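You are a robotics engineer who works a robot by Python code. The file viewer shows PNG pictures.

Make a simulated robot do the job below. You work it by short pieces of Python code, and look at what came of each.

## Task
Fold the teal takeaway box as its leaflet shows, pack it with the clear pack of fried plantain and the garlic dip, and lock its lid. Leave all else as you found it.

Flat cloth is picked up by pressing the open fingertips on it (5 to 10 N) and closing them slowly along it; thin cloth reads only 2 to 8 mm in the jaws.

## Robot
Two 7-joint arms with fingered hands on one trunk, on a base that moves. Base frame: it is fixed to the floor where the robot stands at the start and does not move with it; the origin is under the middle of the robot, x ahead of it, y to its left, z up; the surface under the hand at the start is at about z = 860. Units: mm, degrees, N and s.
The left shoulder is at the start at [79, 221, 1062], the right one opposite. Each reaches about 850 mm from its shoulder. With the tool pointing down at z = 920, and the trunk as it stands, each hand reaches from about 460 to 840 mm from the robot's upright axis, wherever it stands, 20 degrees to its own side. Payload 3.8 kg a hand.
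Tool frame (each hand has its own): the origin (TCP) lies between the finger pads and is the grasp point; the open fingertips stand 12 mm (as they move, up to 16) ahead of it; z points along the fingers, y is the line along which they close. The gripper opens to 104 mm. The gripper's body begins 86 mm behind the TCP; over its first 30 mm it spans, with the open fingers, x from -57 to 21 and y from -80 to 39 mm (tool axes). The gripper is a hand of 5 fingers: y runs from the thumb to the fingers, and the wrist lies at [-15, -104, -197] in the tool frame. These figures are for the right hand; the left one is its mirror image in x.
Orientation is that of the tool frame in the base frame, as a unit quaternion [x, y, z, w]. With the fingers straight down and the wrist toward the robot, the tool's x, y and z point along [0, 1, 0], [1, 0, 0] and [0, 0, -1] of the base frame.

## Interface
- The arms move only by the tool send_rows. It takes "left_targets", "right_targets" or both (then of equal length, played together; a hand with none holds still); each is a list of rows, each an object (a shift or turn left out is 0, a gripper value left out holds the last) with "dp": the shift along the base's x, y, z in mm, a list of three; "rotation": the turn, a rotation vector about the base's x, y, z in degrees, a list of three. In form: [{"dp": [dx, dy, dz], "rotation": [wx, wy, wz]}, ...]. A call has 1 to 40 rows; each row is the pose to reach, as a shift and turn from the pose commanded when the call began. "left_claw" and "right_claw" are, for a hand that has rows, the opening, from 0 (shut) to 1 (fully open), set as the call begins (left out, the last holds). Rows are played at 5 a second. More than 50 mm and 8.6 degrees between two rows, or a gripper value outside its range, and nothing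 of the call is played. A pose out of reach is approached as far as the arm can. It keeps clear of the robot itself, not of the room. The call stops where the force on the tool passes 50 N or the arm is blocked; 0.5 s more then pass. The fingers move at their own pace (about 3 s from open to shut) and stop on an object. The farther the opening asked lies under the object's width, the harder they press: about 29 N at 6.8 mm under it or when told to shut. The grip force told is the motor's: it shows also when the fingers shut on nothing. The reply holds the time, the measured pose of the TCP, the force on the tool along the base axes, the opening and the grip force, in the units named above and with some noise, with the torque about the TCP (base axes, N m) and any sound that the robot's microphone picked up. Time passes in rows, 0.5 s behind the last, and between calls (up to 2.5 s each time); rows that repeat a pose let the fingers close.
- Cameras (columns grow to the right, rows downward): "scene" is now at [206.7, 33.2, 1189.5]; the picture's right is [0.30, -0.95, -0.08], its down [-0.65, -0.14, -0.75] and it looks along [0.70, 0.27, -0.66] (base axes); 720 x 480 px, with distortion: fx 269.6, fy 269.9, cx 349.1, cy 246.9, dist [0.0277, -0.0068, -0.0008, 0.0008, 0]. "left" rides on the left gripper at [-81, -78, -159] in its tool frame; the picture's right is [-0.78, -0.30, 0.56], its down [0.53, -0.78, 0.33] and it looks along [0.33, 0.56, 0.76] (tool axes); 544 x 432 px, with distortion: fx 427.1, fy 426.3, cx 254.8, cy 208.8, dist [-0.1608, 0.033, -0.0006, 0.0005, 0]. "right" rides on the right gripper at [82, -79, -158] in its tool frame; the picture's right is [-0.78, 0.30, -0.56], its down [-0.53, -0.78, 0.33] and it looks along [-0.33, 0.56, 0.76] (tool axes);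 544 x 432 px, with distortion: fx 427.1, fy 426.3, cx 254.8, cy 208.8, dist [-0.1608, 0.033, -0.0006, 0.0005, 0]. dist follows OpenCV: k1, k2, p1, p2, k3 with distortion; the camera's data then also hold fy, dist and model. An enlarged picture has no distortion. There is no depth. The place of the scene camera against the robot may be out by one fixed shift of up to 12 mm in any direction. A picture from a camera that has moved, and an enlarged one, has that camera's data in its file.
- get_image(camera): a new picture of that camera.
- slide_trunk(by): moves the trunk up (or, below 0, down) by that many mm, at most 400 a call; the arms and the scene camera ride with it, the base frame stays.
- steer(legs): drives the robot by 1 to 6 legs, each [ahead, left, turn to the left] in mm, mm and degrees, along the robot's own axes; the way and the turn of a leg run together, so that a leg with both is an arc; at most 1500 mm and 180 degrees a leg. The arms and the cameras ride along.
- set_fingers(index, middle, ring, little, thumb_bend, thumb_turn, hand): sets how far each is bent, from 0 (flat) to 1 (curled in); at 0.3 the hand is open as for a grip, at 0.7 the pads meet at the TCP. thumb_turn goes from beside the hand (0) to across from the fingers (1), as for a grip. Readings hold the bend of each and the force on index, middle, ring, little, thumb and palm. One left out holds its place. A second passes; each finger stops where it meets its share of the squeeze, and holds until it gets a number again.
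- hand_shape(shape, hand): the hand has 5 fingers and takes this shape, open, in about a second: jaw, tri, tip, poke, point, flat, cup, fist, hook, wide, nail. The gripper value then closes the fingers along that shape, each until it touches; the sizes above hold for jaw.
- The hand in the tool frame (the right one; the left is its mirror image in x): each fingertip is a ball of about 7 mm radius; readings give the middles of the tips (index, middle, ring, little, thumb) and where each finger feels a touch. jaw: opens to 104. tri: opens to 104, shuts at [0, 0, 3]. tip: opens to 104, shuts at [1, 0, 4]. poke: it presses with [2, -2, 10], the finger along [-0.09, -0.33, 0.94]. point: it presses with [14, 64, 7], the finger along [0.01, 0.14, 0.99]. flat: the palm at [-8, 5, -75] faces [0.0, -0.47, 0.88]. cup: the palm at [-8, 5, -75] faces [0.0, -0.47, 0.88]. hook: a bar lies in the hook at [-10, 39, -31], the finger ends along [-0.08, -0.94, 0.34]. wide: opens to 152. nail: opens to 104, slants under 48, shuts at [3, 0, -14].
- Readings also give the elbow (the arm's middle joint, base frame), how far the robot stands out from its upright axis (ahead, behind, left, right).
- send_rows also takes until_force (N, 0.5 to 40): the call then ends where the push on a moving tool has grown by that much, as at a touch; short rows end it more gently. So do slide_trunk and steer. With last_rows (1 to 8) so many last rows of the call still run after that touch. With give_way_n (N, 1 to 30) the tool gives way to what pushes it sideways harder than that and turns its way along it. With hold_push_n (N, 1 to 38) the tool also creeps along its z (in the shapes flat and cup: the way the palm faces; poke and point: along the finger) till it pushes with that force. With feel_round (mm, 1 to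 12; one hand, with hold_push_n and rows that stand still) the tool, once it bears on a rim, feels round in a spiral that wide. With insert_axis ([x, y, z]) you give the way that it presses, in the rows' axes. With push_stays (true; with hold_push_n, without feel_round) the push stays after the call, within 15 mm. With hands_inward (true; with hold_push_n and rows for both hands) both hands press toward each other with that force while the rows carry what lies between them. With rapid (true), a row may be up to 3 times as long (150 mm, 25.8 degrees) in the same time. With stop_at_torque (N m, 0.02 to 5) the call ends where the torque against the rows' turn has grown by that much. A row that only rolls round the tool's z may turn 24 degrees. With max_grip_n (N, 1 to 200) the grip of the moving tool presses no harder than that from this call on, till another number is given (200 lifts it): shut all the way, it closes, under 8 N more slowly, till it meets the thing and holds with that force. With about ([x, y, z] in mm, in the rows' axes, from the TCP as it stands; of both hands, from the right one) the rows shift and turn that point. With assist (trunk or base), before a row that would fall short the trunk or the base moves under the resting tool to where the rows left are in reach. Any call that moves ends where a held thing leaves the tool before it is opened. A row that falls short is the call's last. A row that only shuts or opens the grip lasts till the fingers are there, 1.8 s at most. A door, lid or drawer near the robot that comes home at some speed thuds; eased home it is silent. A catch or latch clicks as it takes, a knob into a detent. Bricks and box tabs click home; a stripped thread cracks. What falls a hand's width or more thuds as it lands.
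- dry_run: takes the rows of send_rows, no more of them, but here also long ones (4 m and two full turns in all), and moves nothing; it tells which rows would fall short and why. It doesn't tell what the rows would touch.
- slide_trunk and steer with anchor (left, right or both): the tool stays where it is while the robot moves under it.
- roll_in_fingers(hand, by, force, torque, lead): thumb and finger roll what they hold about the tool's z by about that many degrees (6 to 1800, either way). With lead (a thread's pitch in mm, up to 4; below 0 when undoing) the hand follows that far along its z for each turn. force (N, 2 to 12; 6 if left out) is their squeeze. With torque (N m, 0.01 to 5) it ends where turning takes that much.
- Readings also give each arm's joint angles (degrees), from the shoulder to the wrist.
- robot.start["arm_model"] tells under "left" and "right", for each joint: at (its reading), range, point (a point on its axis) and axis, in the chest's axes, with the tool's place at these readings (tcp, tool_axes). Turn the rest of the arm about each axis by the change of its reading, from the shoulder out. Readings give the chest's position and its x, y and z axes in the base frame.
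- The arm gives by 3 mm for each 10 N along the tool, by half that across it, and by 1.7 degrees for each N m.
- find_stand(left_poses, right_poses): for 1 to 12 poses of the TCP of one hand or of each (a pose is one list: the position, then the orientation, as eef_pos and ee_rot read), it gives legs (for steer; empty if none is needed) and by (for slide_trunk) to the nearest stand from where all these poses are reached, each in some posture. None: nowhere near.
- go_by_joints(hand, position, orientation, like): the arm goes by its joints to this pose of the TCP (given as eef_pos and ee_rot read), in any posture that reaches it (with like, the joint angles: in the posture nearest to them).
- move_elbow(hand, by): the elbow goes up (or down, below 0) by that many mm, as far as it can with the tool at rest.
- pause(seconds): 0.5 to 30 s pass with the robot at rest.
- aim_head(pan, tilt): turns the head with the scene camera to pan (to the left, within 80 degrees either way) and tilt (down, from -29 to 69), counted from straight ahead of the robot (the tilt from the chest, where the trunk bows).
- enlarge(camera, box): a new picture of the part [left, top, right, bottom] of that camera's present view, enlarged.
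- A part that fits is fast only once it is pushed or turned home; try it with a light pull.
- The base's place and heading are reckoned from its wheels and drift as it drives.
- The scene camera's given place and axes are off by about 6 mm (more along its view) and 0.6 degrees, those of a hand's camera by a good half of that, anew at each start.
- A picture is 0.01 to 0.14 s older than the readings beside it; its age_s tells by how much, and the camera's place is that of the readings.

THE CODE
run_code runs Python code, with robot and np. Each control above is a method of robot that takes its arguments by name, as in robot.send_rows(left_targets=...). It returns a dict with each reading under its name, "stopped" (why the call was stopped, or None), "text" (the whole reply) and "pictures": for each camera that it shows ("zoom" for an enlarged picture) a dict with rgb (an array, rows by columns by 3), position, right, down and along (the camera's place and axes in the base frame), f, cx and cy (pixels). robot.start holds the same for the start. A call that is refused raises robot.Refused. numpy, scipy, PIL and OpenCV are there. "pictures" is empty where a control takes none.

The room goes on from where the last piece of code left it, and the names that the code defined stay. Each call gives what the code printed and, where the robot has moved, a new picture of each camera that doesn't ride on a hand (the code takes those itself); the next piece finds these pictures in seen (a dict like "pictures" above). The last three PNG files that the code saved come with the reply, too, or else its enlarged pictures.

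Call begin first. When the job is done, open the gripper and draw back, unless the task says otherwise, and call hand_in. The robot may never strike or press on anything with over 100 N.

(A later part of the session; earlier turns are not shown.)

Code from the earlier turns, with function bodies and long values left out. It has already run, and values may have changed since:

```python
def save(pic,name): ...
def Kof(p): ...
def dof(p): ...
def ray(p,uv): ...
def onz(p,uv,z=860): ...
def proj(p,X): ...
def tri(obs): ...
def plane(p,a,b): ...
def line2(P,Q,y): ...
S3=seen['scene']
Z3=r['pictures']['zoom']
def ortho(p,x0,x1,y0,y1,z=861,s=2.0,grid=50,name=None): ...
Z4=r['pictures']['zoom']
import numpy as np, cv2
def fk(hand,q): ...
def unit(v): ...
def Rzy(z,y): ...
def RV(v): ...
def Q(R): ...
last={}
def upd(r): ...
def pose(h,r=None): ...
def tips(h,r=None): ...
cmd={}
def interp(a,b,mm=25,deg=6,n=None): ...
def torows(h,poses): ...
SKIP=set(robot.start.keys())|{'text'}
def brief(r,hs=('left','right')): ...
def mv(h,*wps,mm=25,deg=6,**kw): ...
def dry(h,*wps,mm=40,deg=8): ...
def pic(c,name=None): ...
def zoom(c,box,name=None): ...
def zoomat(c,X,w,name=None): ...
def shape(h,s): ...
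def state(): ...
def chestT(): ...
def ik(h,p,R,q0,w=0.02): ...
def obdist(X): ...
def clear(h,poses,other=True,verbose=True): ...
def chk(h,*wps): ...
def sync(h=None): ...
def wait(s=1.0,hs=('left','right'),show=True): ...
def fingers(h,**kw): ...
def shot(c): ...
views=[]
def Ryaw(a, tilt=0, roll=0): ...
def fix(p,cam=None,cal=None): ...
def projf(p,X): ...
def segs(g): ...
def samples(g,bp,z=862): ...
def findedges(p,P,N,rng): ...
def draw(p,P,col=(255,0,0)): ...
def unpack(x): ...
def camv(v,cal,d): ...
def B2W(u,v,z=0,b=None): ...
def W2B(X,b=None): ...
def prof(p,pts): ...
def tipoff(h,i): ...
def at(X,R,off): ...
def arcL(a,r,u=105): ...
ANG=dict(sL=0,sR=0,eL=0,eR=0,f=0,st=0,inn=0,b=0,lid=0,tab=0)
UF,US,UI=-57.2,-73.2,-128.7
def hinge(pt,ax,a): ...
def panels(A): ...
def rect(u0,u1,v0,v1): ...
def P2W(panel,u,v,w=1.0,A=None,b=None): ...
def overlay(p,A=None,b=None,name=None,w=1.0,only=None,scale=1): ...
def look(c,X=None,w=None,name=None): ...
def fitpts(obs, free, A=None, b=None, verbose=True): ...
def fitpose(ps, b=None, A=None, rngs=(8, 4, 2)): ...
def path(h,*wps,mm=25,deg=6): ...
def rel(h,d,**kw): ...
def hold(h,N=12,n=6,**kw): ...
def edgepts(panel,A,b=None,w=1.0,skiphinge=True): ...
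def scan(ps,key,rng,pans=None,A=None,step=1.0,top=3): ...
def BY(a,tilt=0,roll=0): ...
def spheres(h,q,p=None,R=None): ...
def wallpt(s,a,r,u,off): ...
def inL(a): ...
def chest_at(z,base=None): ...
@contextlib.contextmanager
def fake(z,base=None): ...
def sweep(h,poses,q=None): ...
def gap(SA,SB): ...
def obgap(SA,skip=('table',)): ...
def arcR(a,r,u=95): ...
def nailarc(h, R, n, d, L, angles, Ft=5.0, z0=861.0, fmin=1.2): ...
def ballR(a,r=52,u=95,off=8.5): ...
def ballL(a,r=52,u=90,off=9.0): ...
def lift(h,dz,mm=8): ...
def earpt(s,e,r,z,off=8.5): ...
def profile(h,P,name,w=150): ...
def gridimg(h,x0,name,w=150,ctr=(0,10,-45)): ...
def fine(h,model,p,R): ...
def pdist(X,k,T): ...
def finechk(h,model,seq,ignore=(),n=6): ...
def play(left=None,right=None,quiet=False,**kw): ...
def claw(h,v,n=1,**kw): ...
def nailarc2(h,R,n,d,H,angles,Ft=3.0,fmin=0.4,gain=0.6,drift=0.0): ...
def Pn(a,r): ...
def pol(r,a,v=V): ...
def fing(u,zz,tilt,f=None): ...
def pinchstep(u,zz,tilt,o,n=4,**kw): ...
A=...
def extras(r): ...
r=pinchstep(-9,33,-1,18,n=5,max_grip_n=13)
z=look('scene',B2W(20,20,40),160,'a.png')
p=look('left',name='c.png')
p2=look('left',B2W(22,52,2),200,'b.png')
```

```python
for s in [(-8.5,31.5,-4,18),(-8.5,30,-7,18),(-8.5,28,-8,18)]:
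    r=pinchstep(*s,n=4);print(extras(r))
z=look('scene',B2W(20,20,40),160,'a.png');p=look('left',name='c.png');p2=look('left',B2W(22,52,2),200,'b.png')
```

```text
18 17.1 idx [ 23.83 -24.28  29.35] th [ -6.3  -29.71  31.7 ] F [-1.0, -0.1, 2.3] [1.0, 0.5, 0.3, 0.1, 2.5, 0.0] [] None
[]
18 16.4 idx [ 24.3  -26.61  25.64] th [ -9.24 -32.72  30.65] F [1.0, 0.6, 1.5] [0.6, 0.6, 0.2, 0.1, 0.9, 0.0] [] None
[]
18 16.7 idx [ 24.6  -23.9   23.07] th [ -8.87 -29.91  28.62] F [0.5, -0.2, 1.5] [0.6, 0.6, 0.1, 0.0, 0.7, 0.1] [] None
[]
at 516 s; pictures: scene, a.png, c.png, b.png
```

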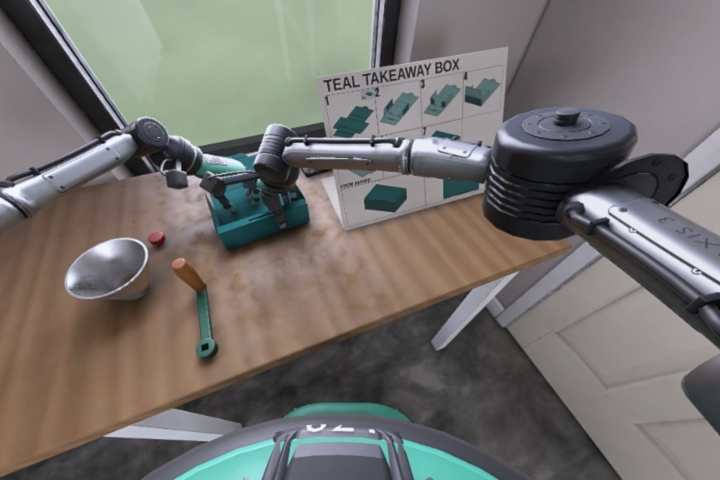

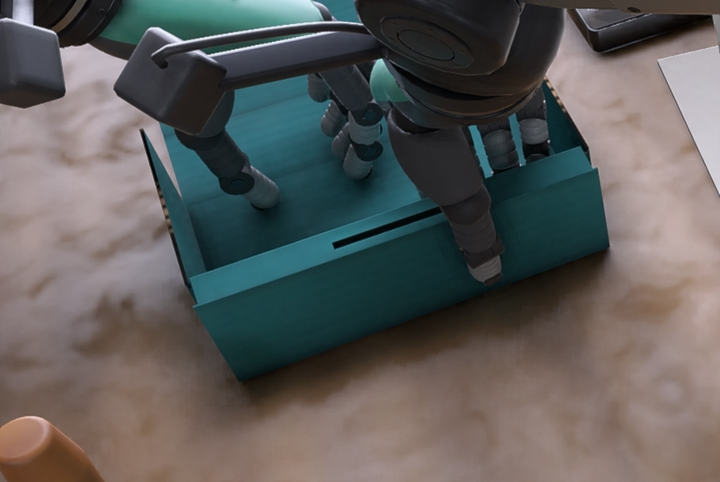

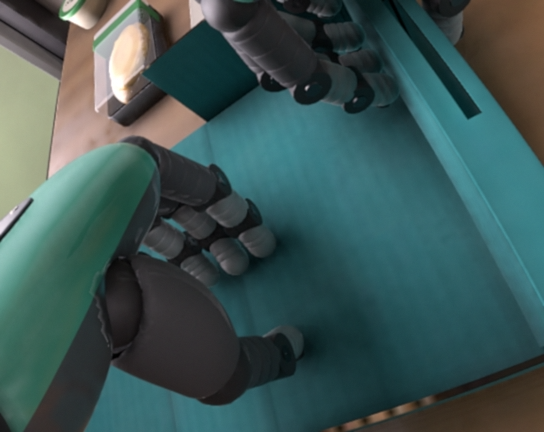

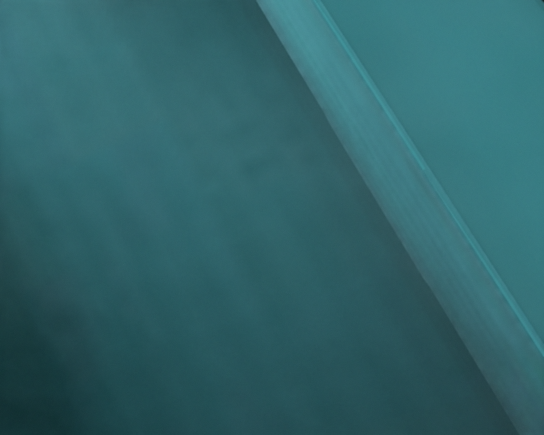

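```python
r=pinchstep(-10,28,-6,26,n=4);print(extras(r))
p2=look('left',B2W(22,52,2),200,'a.png')
r=pinchstep(-16,28,-4,40,n=4);print(extras(r))
z=look('scene',B2W(20,20,40),160,'b.png');p=look('left',name='c.png')
```

```text
26 25.1 idx [ 31.05 -24.03  23.2 ] th [-10.52 -29.19  28.59] F [0.1, 0.2, 0.5] [0.3, 0.3, 0.1, 0.0, 0.1, 0.1] [] None
[]
40 38.8 idx [ 39.95 -24.36  23.33] th [-16.68 -30.27  29.02] F [-0.1, 0.4, 0.3] [0.2, 0.3, 0.0, 0.0, 0.0, 0.1] [] None
[]
at 518 s; pictures: scene, a.png, b.png, c.png
```

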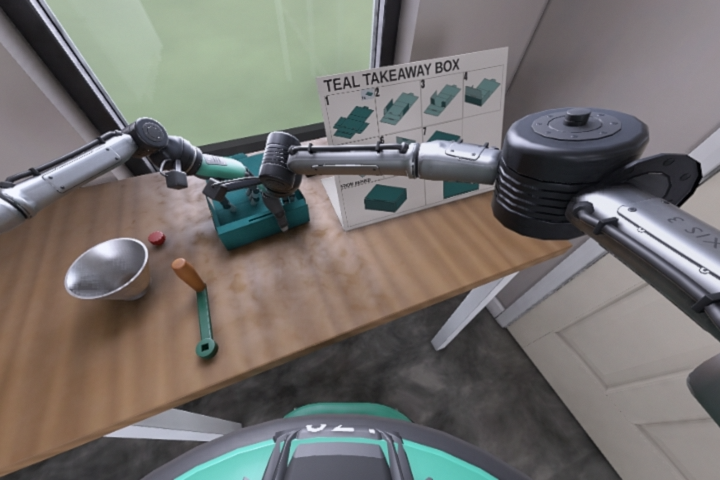

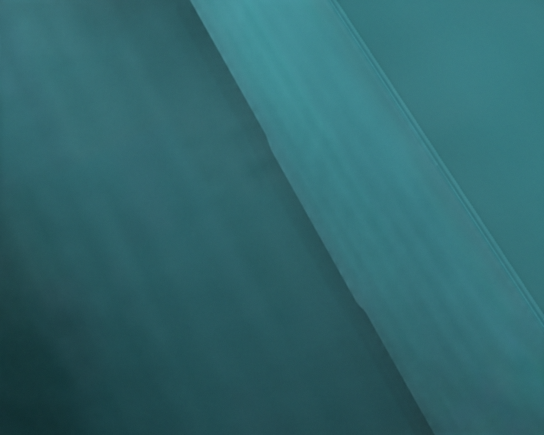

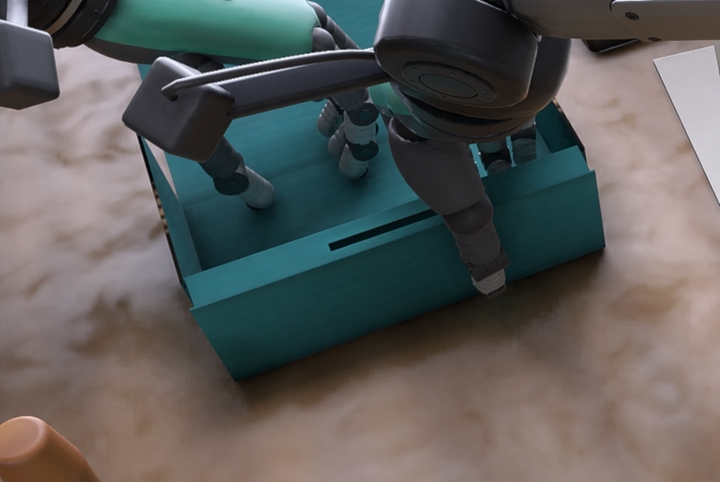

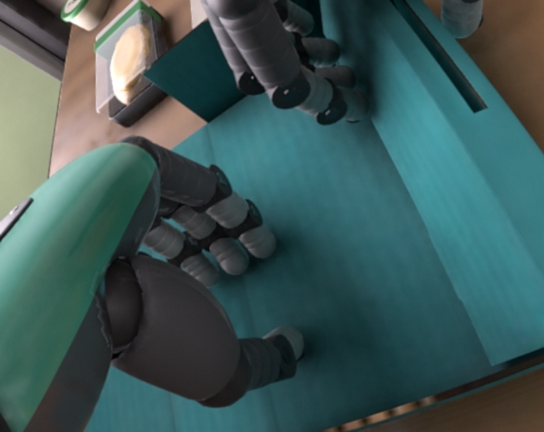

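```python
r=pinchstep(-9,33,-2,26,n=5);print(extras(r))
r=pinchstep(-9,34,0,15,n=6,max_grip_n=9);print(extras(r))
p2=look('left',B2W(22,52,2),200,'a.png')
def st(r):
    T=W2B(tips('right'));print(r['right_opening'],'idx',T[0],'th',T[4],'F',r['right_contact_force'],r['right_finger forces'],extras(r),r['stopped'])
for k in range(4):
    sync('right');p_,R_=cmd['right'];t_=tipoff('right',4)
    r=mv('right',at(p_+R_@t_+[0,0,-1.2],R_@RV([1.5,0,0]),t_),mm=.7,quiet=True);st(r)
p3=look('left',B2W(22,52,2),200,'b.png');z=look('scene',B2W(20,20,40),160,'c.png')
```

```text
26 21.8 idx [ 25.4  -24.88  30.43] th [ -4.1  -30.56  31.68] F [-0.7, -0.9, -2.2] [1.3, 0.0, 0.0, 0.2, 2.6, 0.0] [] None
[]
15 17.2 idx [ 19.66 -25.39  32.47] th [ -7.73 -30.94  34.42] F [1.3, -0.7, -4.1] [4.1, 2.3, 0.0, 0.5, 5.3, 0.0] [] None
[]
17.3 idx [ 19.76 -24.45  30.72] th [ -7.31 -30.76  34.  ] F [2.9, 1.4, 0.6] [4.8, 2.9, 0.3, 0.5, 5.6, 0.0] [] None
18.1 idx [ 19.67 -24.22  29.85] th [ -7.3  -30.6   33.79] F [1.9, 1.2, 2.4] [5.0, 3.3, 0.0, 0.2, 6.3, 0.0] [] None
18.1 idx [ 19.84 -23.64  30.52] th [ -7.03 -30.05  35.06] F [2.3, 1.9, 3.9] [5.9, 3.5, 0.1, 0.0, 6.4, 0.1] [] None
18.1 idx [ 19.92 -23.68  29.65] th [ -7.62 -29.26  33.95] F [1.8, 1.7, 5.4] [5.7, 3.6, 0.1, 0.1, 7.0, 0.1] [] None
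at 526 s; pictures: scene, a.png, b.png, c.png
```

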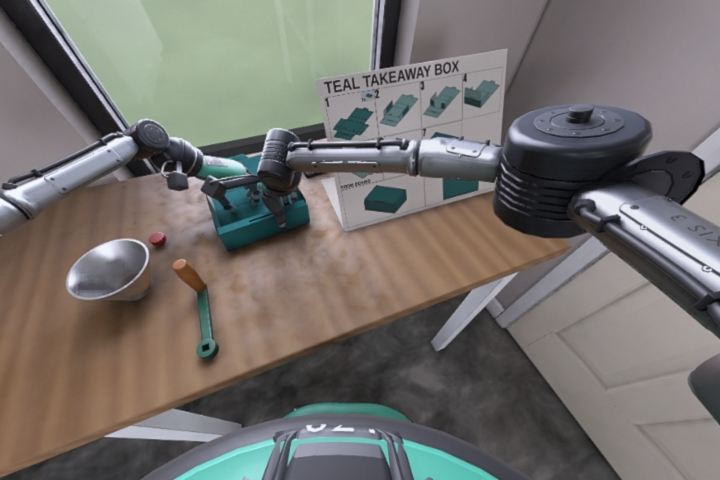

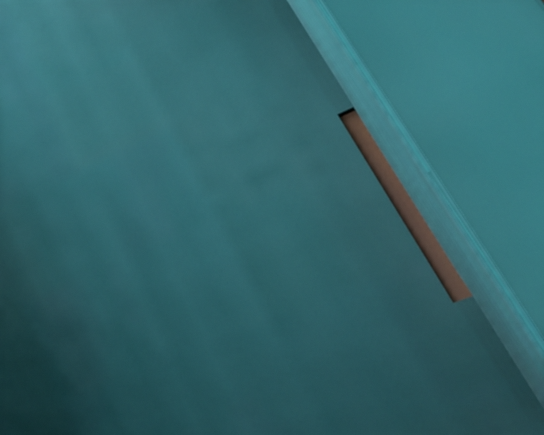

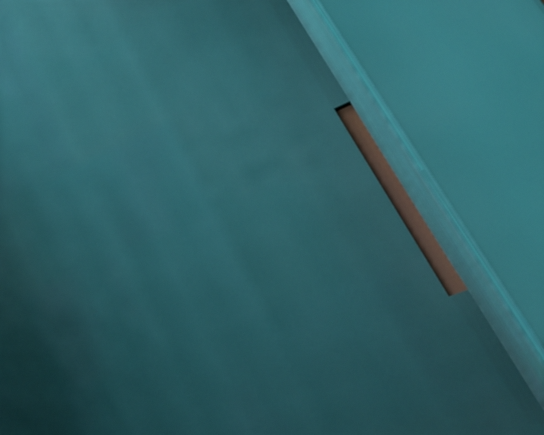

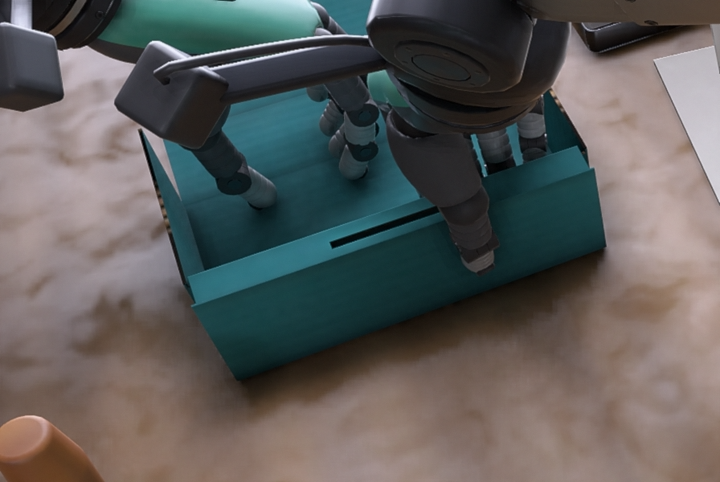

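```python
for uv in [(336,109),(450,296),(466,291),(351,103),(288,0),(543,400)]: print(uv,W2B(onz(p3,uv,862)))
p4=look('left',B2W(15,62,2),92,'a.png');p5=look('left',B2W(15,40,2),92,'b.png')
z=look('scene',B2W(5,90,35),60,'c.png')
```

```text
(336, 109) [16.29 36.43  2.  ]
(450, 296) [16.37 68.12  2.  ]
(466, 291) [14.3  68.24  2.  ]
(351, 103) [14.02 36.56  2.  ]
(288, 0) [13.84 15.86  2.  ]
(543, 400) [13.38 84.13  2.  ]
at 526 s; pictures: a.png, b.png, c.png
```

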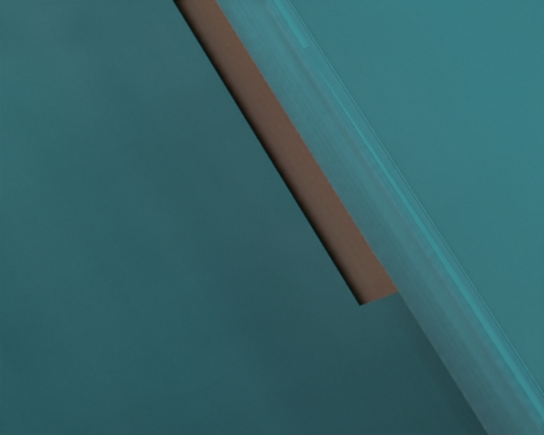

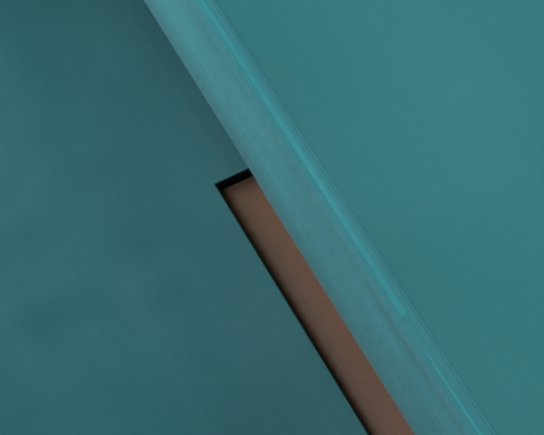

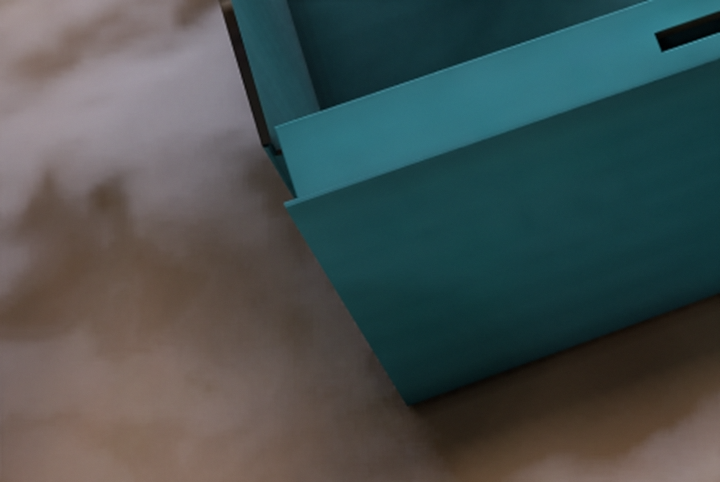

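```python
zz=look('scene',B2W(20,20,40),160)
A,b_=fitpts([(z,(285,203),'f',(UF,96,0)),(z,(276,127),'inn',(US,93.5,0)),(z,(411,405),'f',(0,96,0)),(z,(656,33),'st',(-66.5,31.4,0)),(z,(662,51),'st',(-61.8,31.4,0))],['f','st','pose'],A={**ANG,'f':90,'st':90,'inn':90})
for uv in [(285,203),(276,127),(411,405),(656,33),(662,51)]: print(W2B(onz(z,uv,919)),W2B(onz(z,uv,860)))
for hd,u,v in [(-85,15,50),(-70,15,55),(-100,15,55)]:
    ixl=tipoff('left',0)
    w=[(B2W(109,40,95),BY(-85)),at(B2W(u-4,v-24,85),BY(hd),ixl),at(B2W(u-4,v-24,66),BY(hd),ixl)]
    chk('left',*w)
```

```text
{'f': 90.2, 'st': 89.3} [418.27 281.97   6.89] res [ 0.3  2.2  4.2 -1.6 -4.   1.2 -0.8 -1.1  0.1 -0.6]
[-2.32 96.96 59.  ] [ 56.68 107.3    0.  ]
[15.2  94.96 59.  ] [ 76.65 105.03   0.  ]
[-53.31  87.57  59.  ] [-1.43 96.6   0.  ]
[ 7.26 32.35 59.  ] [67.6  33.67  0.  ]
[ 2.69 32.52 59.  ] [62.39 33.87  0.  ]
left ik err 0.0 q [ 56.  65. -63. 102.  92. -53. -31.] table:44(thumb@0) other:5(knuck@6)
  dry: every row is in reach
left ik err 0.0 q [ 54.  69. -64. 110.  78. -47.  -6.] table:44(thumb@0) crank:69(thumb@6) other:3(cam@6)
  dry: every row is in reach
left ik err 0.0 q [ 57.  61. -61.  93. 101. -62. -52.] table:44(thumb@0) other:7(knuck@6)
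  dry: every row is in reach
at 526 s; pictures: scene, 1147_zoom.png
```

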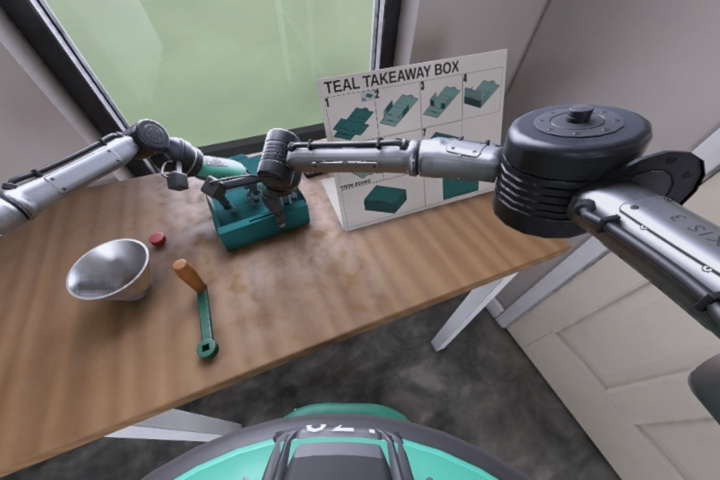

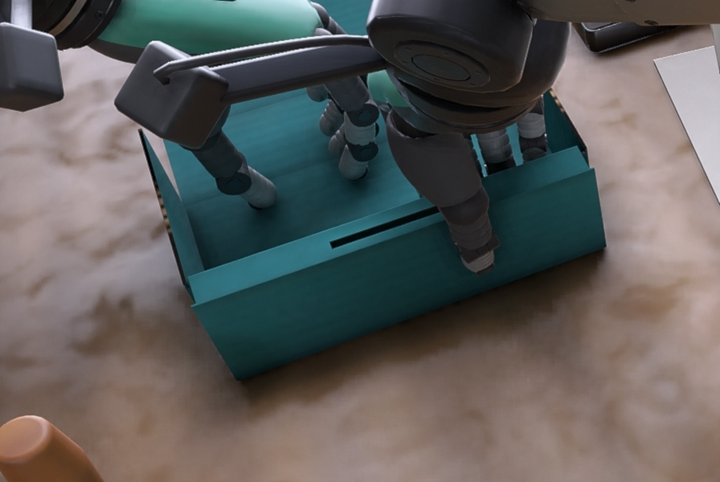

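```python
lift('left',75,mm=12)
claw('left',0.1,n=3,quiet=True);ixl=tipoff('left',0);print(last['left_fingertips'])
Rl=BY(-90)
w=[at(B2W(100,55,90),Rl,ixl),at(B2W(8,55,90),Rl,ixl),at(B2W(8,55,72),Rl,ixl)]
chk('left',*w,at(B2W(8,55,66),Rl,ixl))
mv('left',*w,mm=12,quiet=True)
r=mv('left',at(B2W(8,55,62),Rl,ixl),mm=1,until_force=2);print(W2B(tips('left')))
p=look('left',name='a.png')
```

```text
[[-4.8, 11.9, 3.1], [11.4, 13.2, 3.6], [27.1, 12.3, 0.7], [42.6, 15.0, -13.4], [0.2, -9.1, 1.8]]
left ik err 0.0 q [ 53.  67. -60. 101.  97. -55. -40.] other:13(palm@3)
  dry: every row is in reach
t=534.7 stop=stopped in row 6 (left hand): the force on the tool changed by as much as was asked; the commanded pose now lies on the row's line, as far along as the tool got
 L p=[426.3, 349.0, 932.4] F=[0.5, -0.3, 2.3] T=[0.05, 0.04, -0.01] open=9.0 ff=[0.0, 0.1, 0.0, 0.0, 2.1, 0.0] err=[ 1.3 -0.3  0.7] rot 0.5
  left_touch: [None, None, None, None, [-2.3, -16.4, 13.0]]
  right_touch: [[5.6, 9.0, 3.5], [-11.5, 9.4, 3.9], None, None, [-0.1, -7.0, 2.6]]
  heard: click, click
  stopped in row 6 (left hand): the force on the tool changed by as much as was asked; the commanded pose now lies on the row's line, as far along as the tool got
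[[ 8.11 54.82 67.99]
 [25.82 53.35 68.9 ]
 [41.49 54.36 71.89]
 [56.93 51.8  86.09]
 [14.83 79.78 70.17]]
at 535 s; pictures: scene, a.png
```

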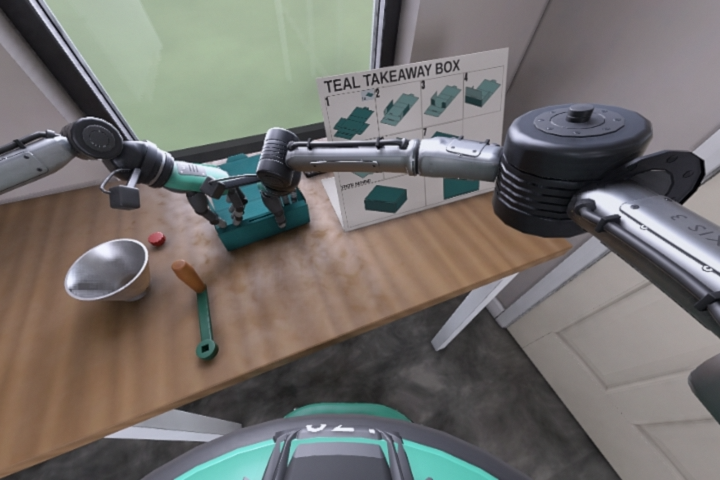

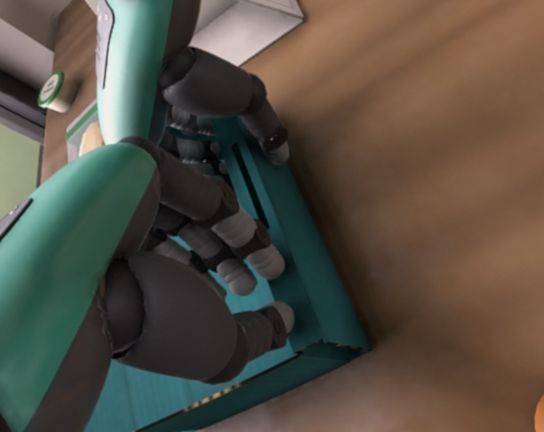

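```python
r=rel('left',[0,0,-2.5],mm=1,until_force=5)
r=claw('right',0.45,n=6,max_grip_n=200)
lift('left',45,mm=10)
lift('right',70,mm=12)
mv('left',(B2W(90,120,150),BY(-80)),quiet=True)
mv('right',(B2W(-90,-40,150),BY(5)),quiet=True)
wait(2,show=False)
z=look('scene',B2W(90,0,20),240);p=look('left');pr=look('right')
ANG.update(f=90,st=90,inn=90,sR=89,sL=90)
bp=fitpose([z,p,pr],rngs=(12,8,4,2))
overlay(z,name='a.png');save(p,'b.png');save(pr,'c.png')
```

```text
t=535.8 stop=None
 L p=[424.9, 348.6, 930.3] F=[0.6, -0.4, 3.7] T=[-0.01, 0.0, 0.01] open=12.8 ff=[2.7, 0.0, 0.0, 0.0, 0.9, 0.0] err=[-0.1 -0.7  1.1] rot 0.6
  left_touch: [[-9.8, 13.1, 11.5], None, None, None, [-4.6, -17.4, 11.7]]
  right_touch: [[5.3, 9.2, 4.1], [-11.1, 9.6, 3.5], None, None, [0.7, -6.8, 1.8]]
t=536.7 stop=stopped in row 1 (left hand): the held thing left the tool; the commanded pose is now the measured one
 R p=[431.3, 251.5, 892.0] F=[0.2, 0.2, -0.2] T=[0.0, 0.01, 0.01] open=24.9 ff=[0.0, 0.1, 0.0, 0.0, 0.0, 0.0] err=[ 0.2 -0.5 -2.3] rot 0.6
  left_mean force: [0.11, -0.12, 1.42]
  left_touch: [[-9.1, 12.1, 12.1], None, None, None, [-2.9, -13.6, 11.6]]
  right_mean force: [0.06, 0.2, 2.08]
  stopped in row 1 (left hand): the held thing left the tool; the commanded pose is now the measured one
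pose [421.42 283.88   7.07] n 76 med 0.47
at 545 s; pictures: scene, a.png, b.png, c.png
```

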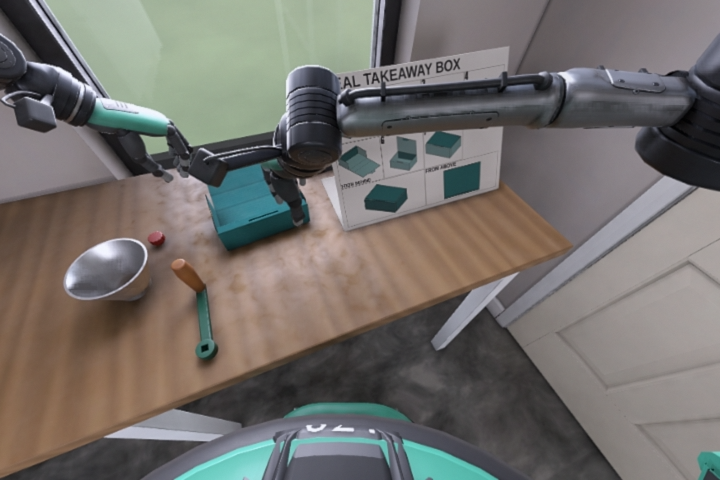

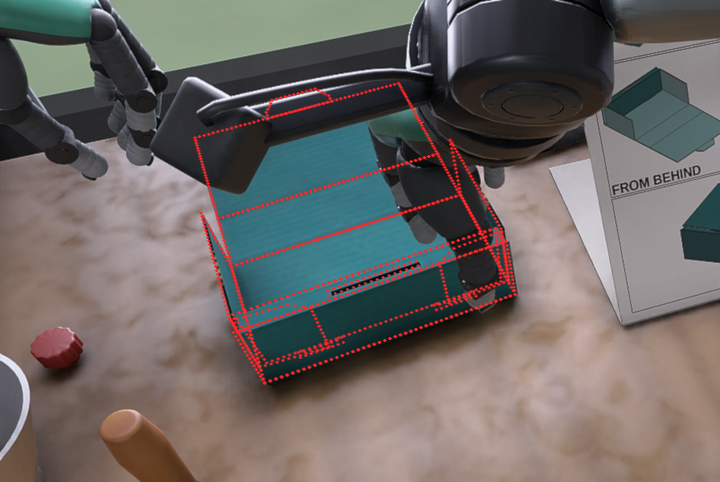

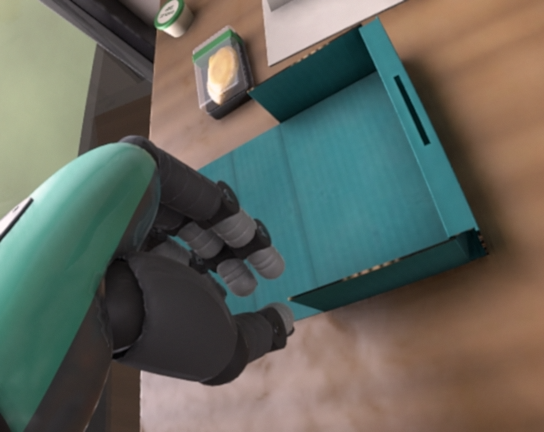

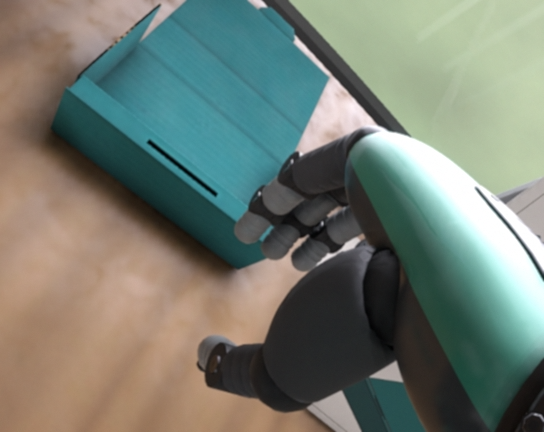

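```python
r=upd(robot.steer(legs=[[80,10,0]],anchor='both'));sync();brief(r);state()
shape('left','tip');claw('left',0.5,n=4,quiet=True);print(last['left_fingertips'])
w=[(B2W(200,40,150),BY(-20,0)),(B2W(270,0,110),BY(-10,-10))]
chk('left',*w)
mv('left',w[0],quiet=True);wait(.5,show=False);pa=look('left',name='a.png')
z=look('scene',B2W(250,0,20),240,'c.png')
```

```text
t=548.1 stop=None
 L p=[495.9, 411.5, 1008.5] F=[0.2, -0.4, 0.2] T=[-0.04, -0.03, -0.02] open=10.2 ff=[0.0, 0.0, 0.0, 0.0, 0.0, 0.1] err=[ 0.8 -0.6 -1.4] rot 0.6
 R p=[336.8, 230.0, 1010.6] F=[1.0, -0.3, 0.2] T=[0.02, 0.03, -0.02] open=45.9 ff=[0.0, 0.0, 0.0, 0.1, 0.0, 0.0] err=[ 0.2 -0.3 -0.4] rot 0.4
chest [-30.3, 273.0, 1238.9] pitch 3.4 base [-23.4, 271.2, -19.9] travel [-310.0, 147.0]
left jaw q [52.2, 86.2, -52.4, 111.5, 106.0, -55.2, -33.8] elbow [221.9, 724.1, 1220.9]
right jaw q [94.4, 22.8, -95.9, 125.1, 51.5, -74.2, 76.6] elbow [164.7, -126.1, 1237.3]
[[0.0, 32.9, 3.5], [8.9, -4.1, -46.6], [24.8, -6.5, -55.2], [37.8, -8.2, -61.7], [0.4, -34.2, 3.7]]
left ik err 0.0 q [ 72.  36. -60.  63.  50. -75.  39.] 
  dry: every row is in reach
at 554 s; pictures: scene, a.png, c.png
```

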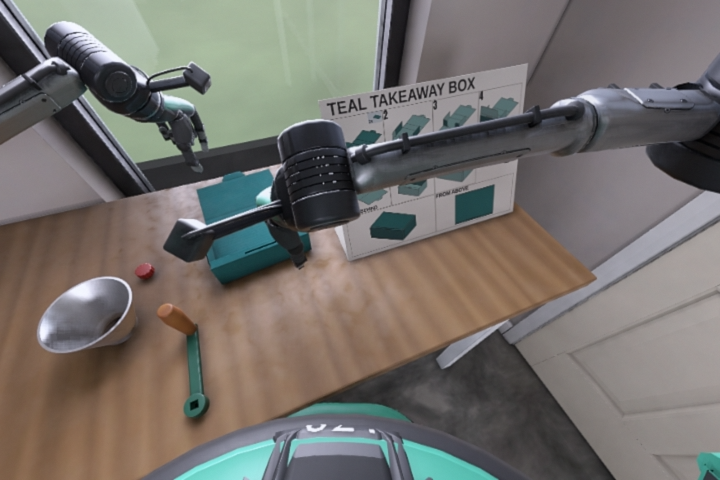

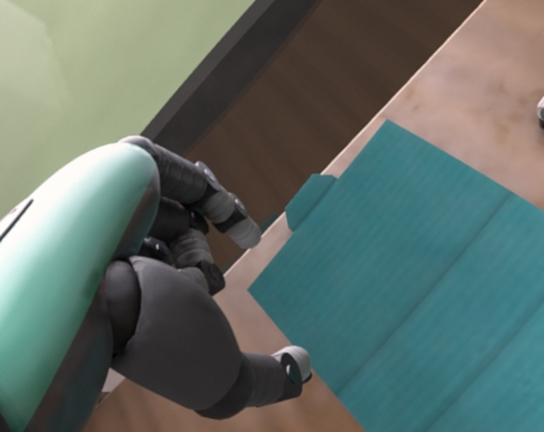

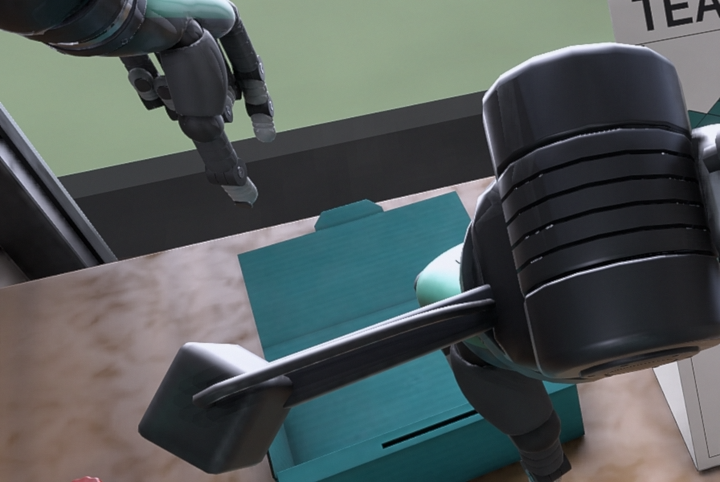

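```python
Z3f=fix(Z3,'right')
print('tab',onz(Z3f,(62,180),862),'mirror',onz(Z3f,(68,97),862),'lid corner',onz(Z3f,(101,215),862),onz(Z3f,(86,121),862))
print('edge',[W2B(onz(pa,uv,860)) for uv in [(226,273),(324,171),(400,90)]],[onz(pa,uv,860) for uv in [(226,273),(400,90)]])
Sa=fix(S3,'scene');Sb=fix(views[5],'scene')
# bar: top edge (against the lawn) and lower edge
for nm,a,b,c,d_ in [('bar top',(141,133),(255,0),(265,159),(460,157)),('bar low',(165,150),(320,3),(270,174),(455,172))]:
    P_=plane(pa,a,b);Q_=plane(Sa,c,d_);print(nm,line2(P_,Q_,320))
bp=fitpose([pa,z],rngs=(12,8,4,2));overlay(pa,name='a.png')
```

```text
tab [752.18 308.48 862.  ] mirror [923.54 399.51 862.  ] lid corner [729.98 211.74 862.  ] [898.03 342.99 862.  ]
edge [array([337.12, 102.05,   0.  ]), array([325.5 , -28.61,   0.  ]), array([ 317.72, -124.76,    0.  ])] [array([743.41, 426.66, 860.  ]), array([752.08, 199.18, 860.  ])]
bar top [1187.8   320.    745.58]
bar low [1153.69  320.    686.67]
pose [421.11 279.33   7.89] n 90 med 0.53
at 554 s; pictures: a.png
```

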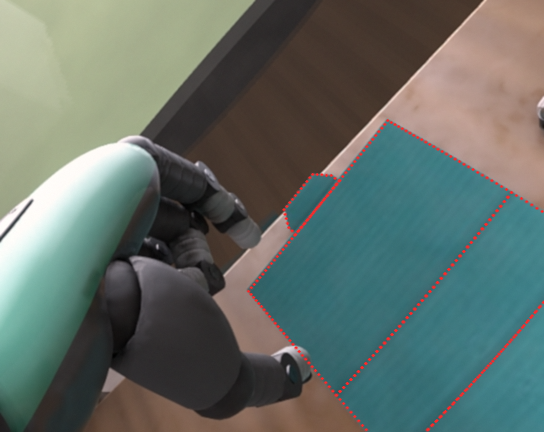

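```python
bp=fitpose([pa]);thT=tipoff('left',4);ixT=tipoff('left',0)
claw('left',0.54,n=3,quiet=True);thT=tipoff('left',4);ixT=tipoff('left',0);print(thT,ixT)
Rt=BY(0,-12)
w=[at(B2W(279,0,90),Rt,thT),at(B2W(279,0,32),Rt,thT)]
chk('left',*w,at(B2W(279,0,10),Rt,thT),at(B2W(275,0,10),BY(0,26),[0,-13,3]))
mv('left',*w,mm=15);wait(.5,show=False);pa=look('left');bp=fitpose([pa]);overlay(pa,name='a.png');print(W2B(tips('left')));state()
```

```text
pose [421.47 279.99   7.7 ] n 62 med 0.32
[  0.  -36.1   3.8] [-0.2 34.9  4.4]
left ik err 1.9 q [ 52.  39. -66.  77.  -4. -61.  87.] table:10(thumb@10) bowl:69(fore0@10) other:56(upper@6)
  dry: every row is in reach
t=558.6 stop=None
 L p=[733.2, 321.7, 889.3] F=[0.1, 0.1, 0.1] T=[-0.02, 0.0, -0.02] open=55.2 ff=[0.0, 0.0, 0.0, 0.0, 0.1, 0.0] err=[-0.5 -0.5  1.1] rot 0.5
pose [419.75 276.76   8.41] n 19 med 0.40
[[349.95  -1.79  18.11]
 [321.98   7.27  75.9 ]
 [321.43  23.15  84.86]
 [321.13  36.13  91.61]
 [280.51  -1.3   32.9 ]]
chest [-31.3, 272.8, 1238.9] pitch 3.3 base [-23.5, 271.2, -19.9] travel [-310.0, 147.0]
left tip q [74.2, 17.0, -58.1, 23.1, 44.6, -61.6, 35.4] elbow [360.0, 431.2, 1161.7]
right jaw q [94.3, 22.8, -96.1, 125.0, 51.3, -74.1, 76.6] elbow [166.4, -123.8, 1236.8]
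at 559 s; pictures: scene, a.png
```

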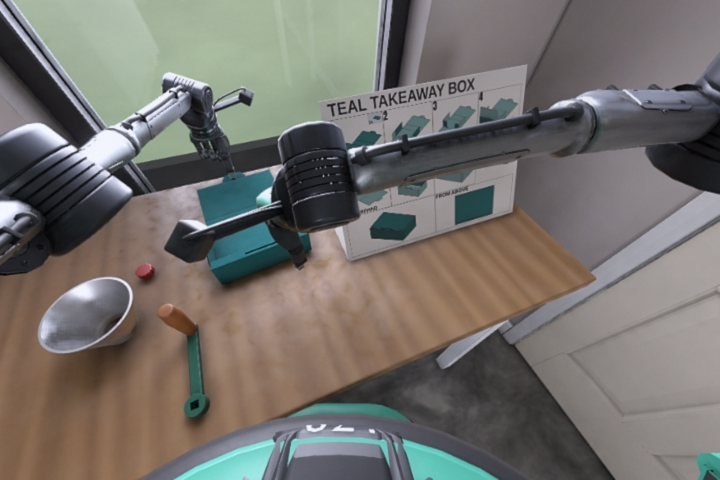

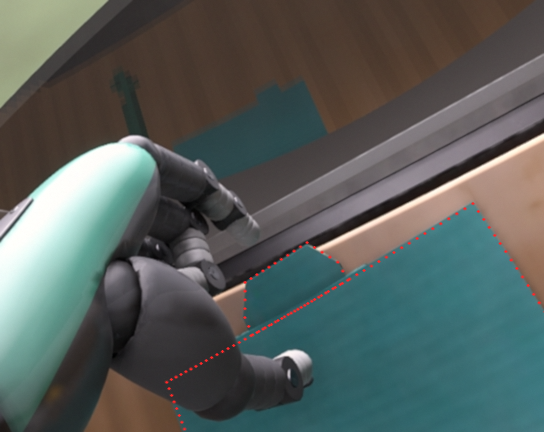

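```python
Z4f=fix(Z4,'right')
P_=plane(pa,(262,205),(543,68));Q_=plane(Z4f,(150,0),(415,150));print('frame top edge',line2(P_,Q_,320))
P_=plane(pa,(262,245),(543,108));print('ray lower',[ (lambda o,d:o+d*(zz_-o[2])/d[2])(*ray(pa,(300,225))) for zz_ in (860,840,800,760)])
r=upd(robot.slide_trunk(by=-45,anchor='both'));sync();state()
wait(.5,show=False);pa=look('left')
for uv in [(246,282),(308,244),(475,204)]: print(onz(pa,uv,862))
overlay(pa,b=[421.47,279.99,7.7],name='a.png')
```

```text
frame top edge [875.78 320.   616.52]
ray lower [array([762.57, 305.77, 860.  ]), array([768.51, 312.79, 840.  ]), array([780.39, 326.83, 800.  ]), array([792.27, 340.86, 760.  ])]
chest [-22.7, 268.8, 1193.5] pitch 5.6 base [-23.5, 271.2, -19.9] travel [-265.0, 192.0]
left tip q [76.1, 26.4, -59.7, 42.1, 46.1, -71.3, 41.5] elbow [375.1, 473.9, 1114.5]
right jaw q [99.7, 22.8, -89.6, 126.9, 58.5, -78.8, 75.4] elbow [176.3, -130.3, 1212.1]
[746.54 344.77 862.  ]
[751.79 304.78 862.  ]
[737.04 226.37 862.  ]
at 561 s; pictures: scene, a.png
```

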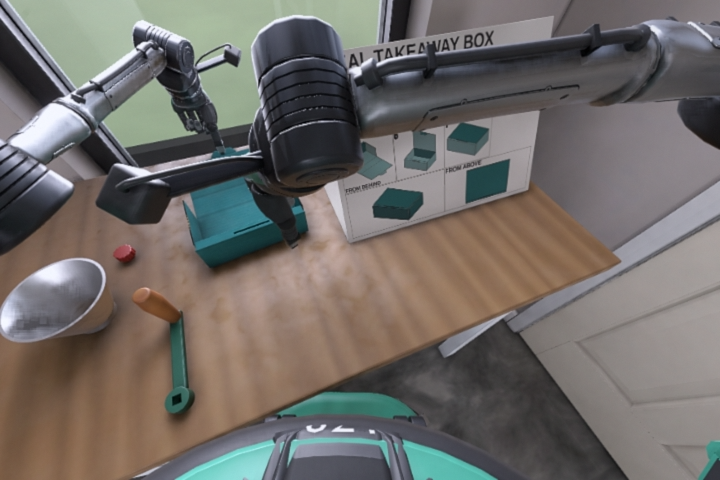

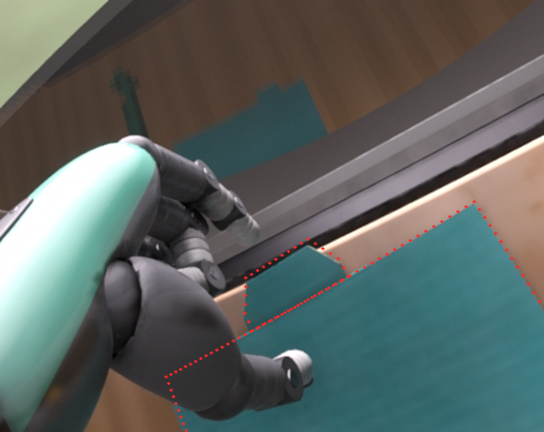

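```python
bp=np.array([419.6,279.7,7.7])
w=([320,90,990],Ryaw(30));chk('right',w);mv('right',w,quiet=True)
Rt=BY(0,-12);thT=tipoff('left',4)
mv('left',at(B2W(277,0,20),Rt,thT),mm=5,quiet=True,until_force=3)
r=mv('left',at(B2W(277,0,5),Rt,thT),mm=1,until_force=2.5);print(W2B(tips('left')))
pa=look('left',name='a.png');z=look('scene',B2W(300,0,10),80,'b.png')
```

```text
right ik err 0.0 q [ 96.  58. -91. 134.  71. -57.  32.] 
  dry: every row is in reach
t=567.2 stop=stopped in row 15 (left hand): the force on the tool changed by as much as was asked; the commanded pose now lies on the row's line, as far along as the tool got
 L p=[730.5, 322.2, 864.5] F=[-0.1, -0.4, 0.7] T=[0.0, 0.03, -0.02] open=56.0 ff=[0.0, 0.0, 0.0, 0.1, 0.8, 0.0] err=[ 0.3  0.6 -0.2] rot 0.6
  left_touch: [None, None, None, None, [-3.3, -39.7, 10.9]]
  stopped in row 15 (left hand): the force on the tool changed by as much as was asked; the commanded pose now lies on the row's line, as far along as the tool got
[[347.09   0.51  -6.84]
 [319.11   9.19  51.01]
 [318.4   25.05  59.98]
 [317.96  38.02  66.75]
 [276.81   0.12   9.35]]
at 567 s; pictures: scene, a.png, b.png
```

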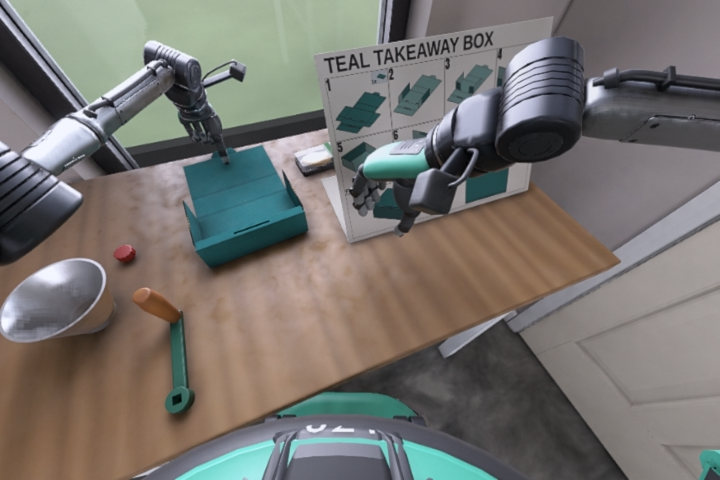

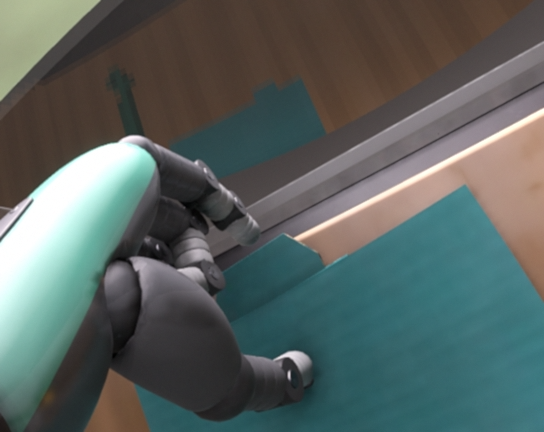

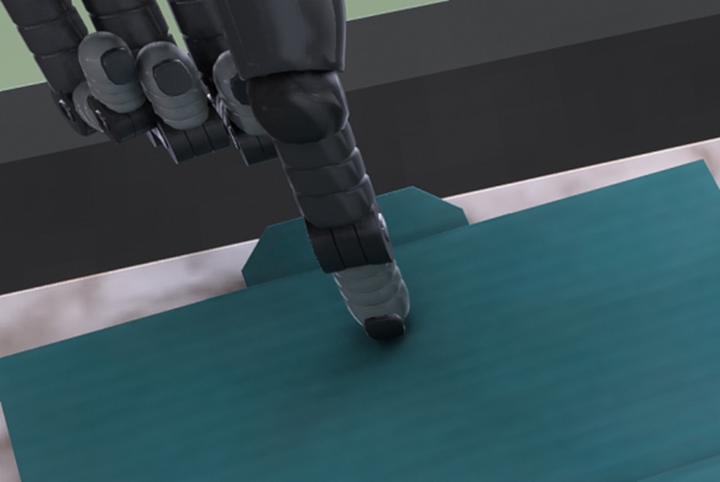

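```python
def tabstep(tilt,o,u=277,zz=8,n=4,**kw):
    t=np.array([0.0,-(o/2+8),3.6]);sync('left')
    ps=interp(cmd['left'],at(B2W(u,0,zz),BY(0,tilt),t),n=n)
    r=play(left=ps,left_claw=o/104,quiet=True,**kw)
    T=W2B(tips('left'));print(tilt,o,r['left_opening'],'idx',T[0],'th',T[4],'F',r['left_contact_force'],r['left_finger forces'],extras(r),r['stopped'])
    return r
tabstep(-12,50,max_grip_n=8)
tabstep(-8,46.5)
tabstep(-3,43)
pa=look('left',name='a.png');z=look('scene',B2W(300,0,10),80,'b.png')
```

```text
-12 50 51.1 idx [340.38   1.47  -4.74] th [276.03   1.03   8.99] F [2.0, -0.5, 3.4] [0.0, 0.0, 0.0, 0.0, 3.6, 0.0] [] None
-8 46.5 47.8 idx [338.85   0.36  -0.3 ] th [277.59   0.11   8.57] F [1.9, 0.4, 2.7] [0.2, 0.0, 0.0, 0.0, 2.8, 0.0] [] None
-3 43 37.7 idx [331.1    0.6    7.86] th [281.85   0.62  12.21] F [-0.1, -0.9, 4.8] [1.2, 0.0, 0.1, 0.1, 3.5, 0.0] [] None
at 571 s; pictures: scene, a.png, b.png
```

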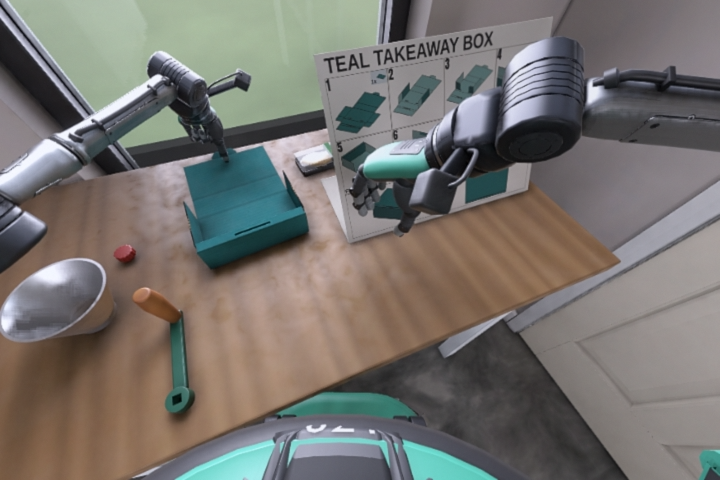

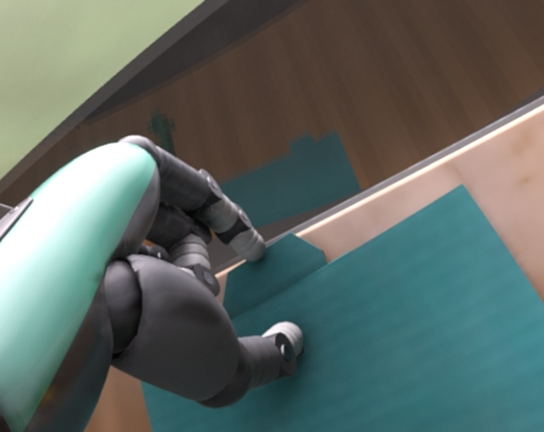

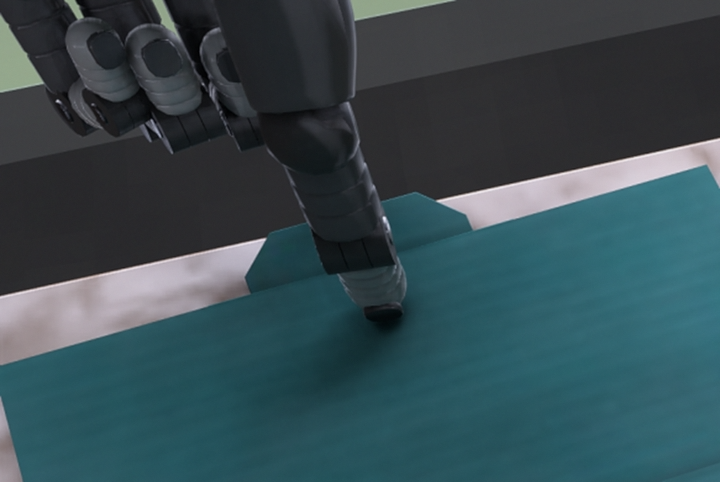

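```python
lift('left',14,mm=5)
claw('left',0.4,n=3,quiet=True);thT=tipoff('left',4)
mv('left',at(B2W(235,0,25),BY(0,0),thT),mm=10,quiet=True)
mv('left',at(B2W(235,0,14),BY(0,0),thT),mm=4,quiet=True)
r=hold('left',6,n=6,quiet=True);print(r['left_contact_force'],r['left_finger forces'])
d=unit(BY(0)[:,1]*[1,1,0]);sync('left');p_,R_=cmd['left']
r=play(left=interp((p_,R_),(p_+d*23,R_),mm=3),hold_push_n=6)
lift('left',60,mm=10)
shape('left','nail');wait(1,show=False);claw('left',0.31,n=4,quiet=True);fingers('left',middle=1,ring=1,little=1);print(last['left_fingertips'])
mv('left',(B2W(235,30,110),BY(-15,0)),quiet=True);wait(.5,show=False)
pa=look('left');z=look('scene',B2W(200,0,20),260)
bp=fitpose([pa],b=bp+[18,2.5,0],rngs=(20,12,8,4,2));overlay(pa,name='a.png');overlay(z,name='b.png')
```

```text
t=572.4 stop=stopped in row 3 (left hand): the held thing left the tool; the commanded pose is now the measured one
 L p=[723.7, 322.0, 874.1] F=[0.2, -0.1, 0.6] T=[0.03, -0.01, 0.02] open=44.1 ff=[0.0, 0.1, 0.0, 0.0, 0.0, 0.0] err=[ 0.8 -0.4  0.5] rot 0.5
  stopped in row 3 (left hand): the held thing left the tool; the commanded pose is now the measured one
[0.5, -0.7, 5.1] [4.5, 0.0, 0.1, 0.1, 0.2, 0.1]
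t=580.3 stop=None
 L p=[704.6, 317.5, 874.2] F=[-0.8, -0.4, 4.1] T=[0.01, 0.01, 0.0] open=43.1 ff=[2.8, 0.0, 0.1, 0.1, 2.5, 0.0] err=[ 0.5 -1.3  4.2] rot 0.4
  left_touch: [[-2.7, 32.2, 12.1], None, None, None, [-4.7, -33.4, 12.1]]
[[-1.3, 23.9, -14.0], [9.0, -5.9, -54.1], [24.6, -9.7, -62.0], [36.2, -10.3, -66.5], [-1.9, -24.1, -15.1]]
Traceback (most recent call last):
  File "code113", line 13, in <module>
    bp=fitpose([pa],b=bp+[18,2.5,0],rngs=(20,12,8,4,2));overlay(pa,name='a.png');overlay(z,name='b.png')
ValueError: need at least one array to concatenate
at 589 s; pictures: scene, 1301_zoom.png
```

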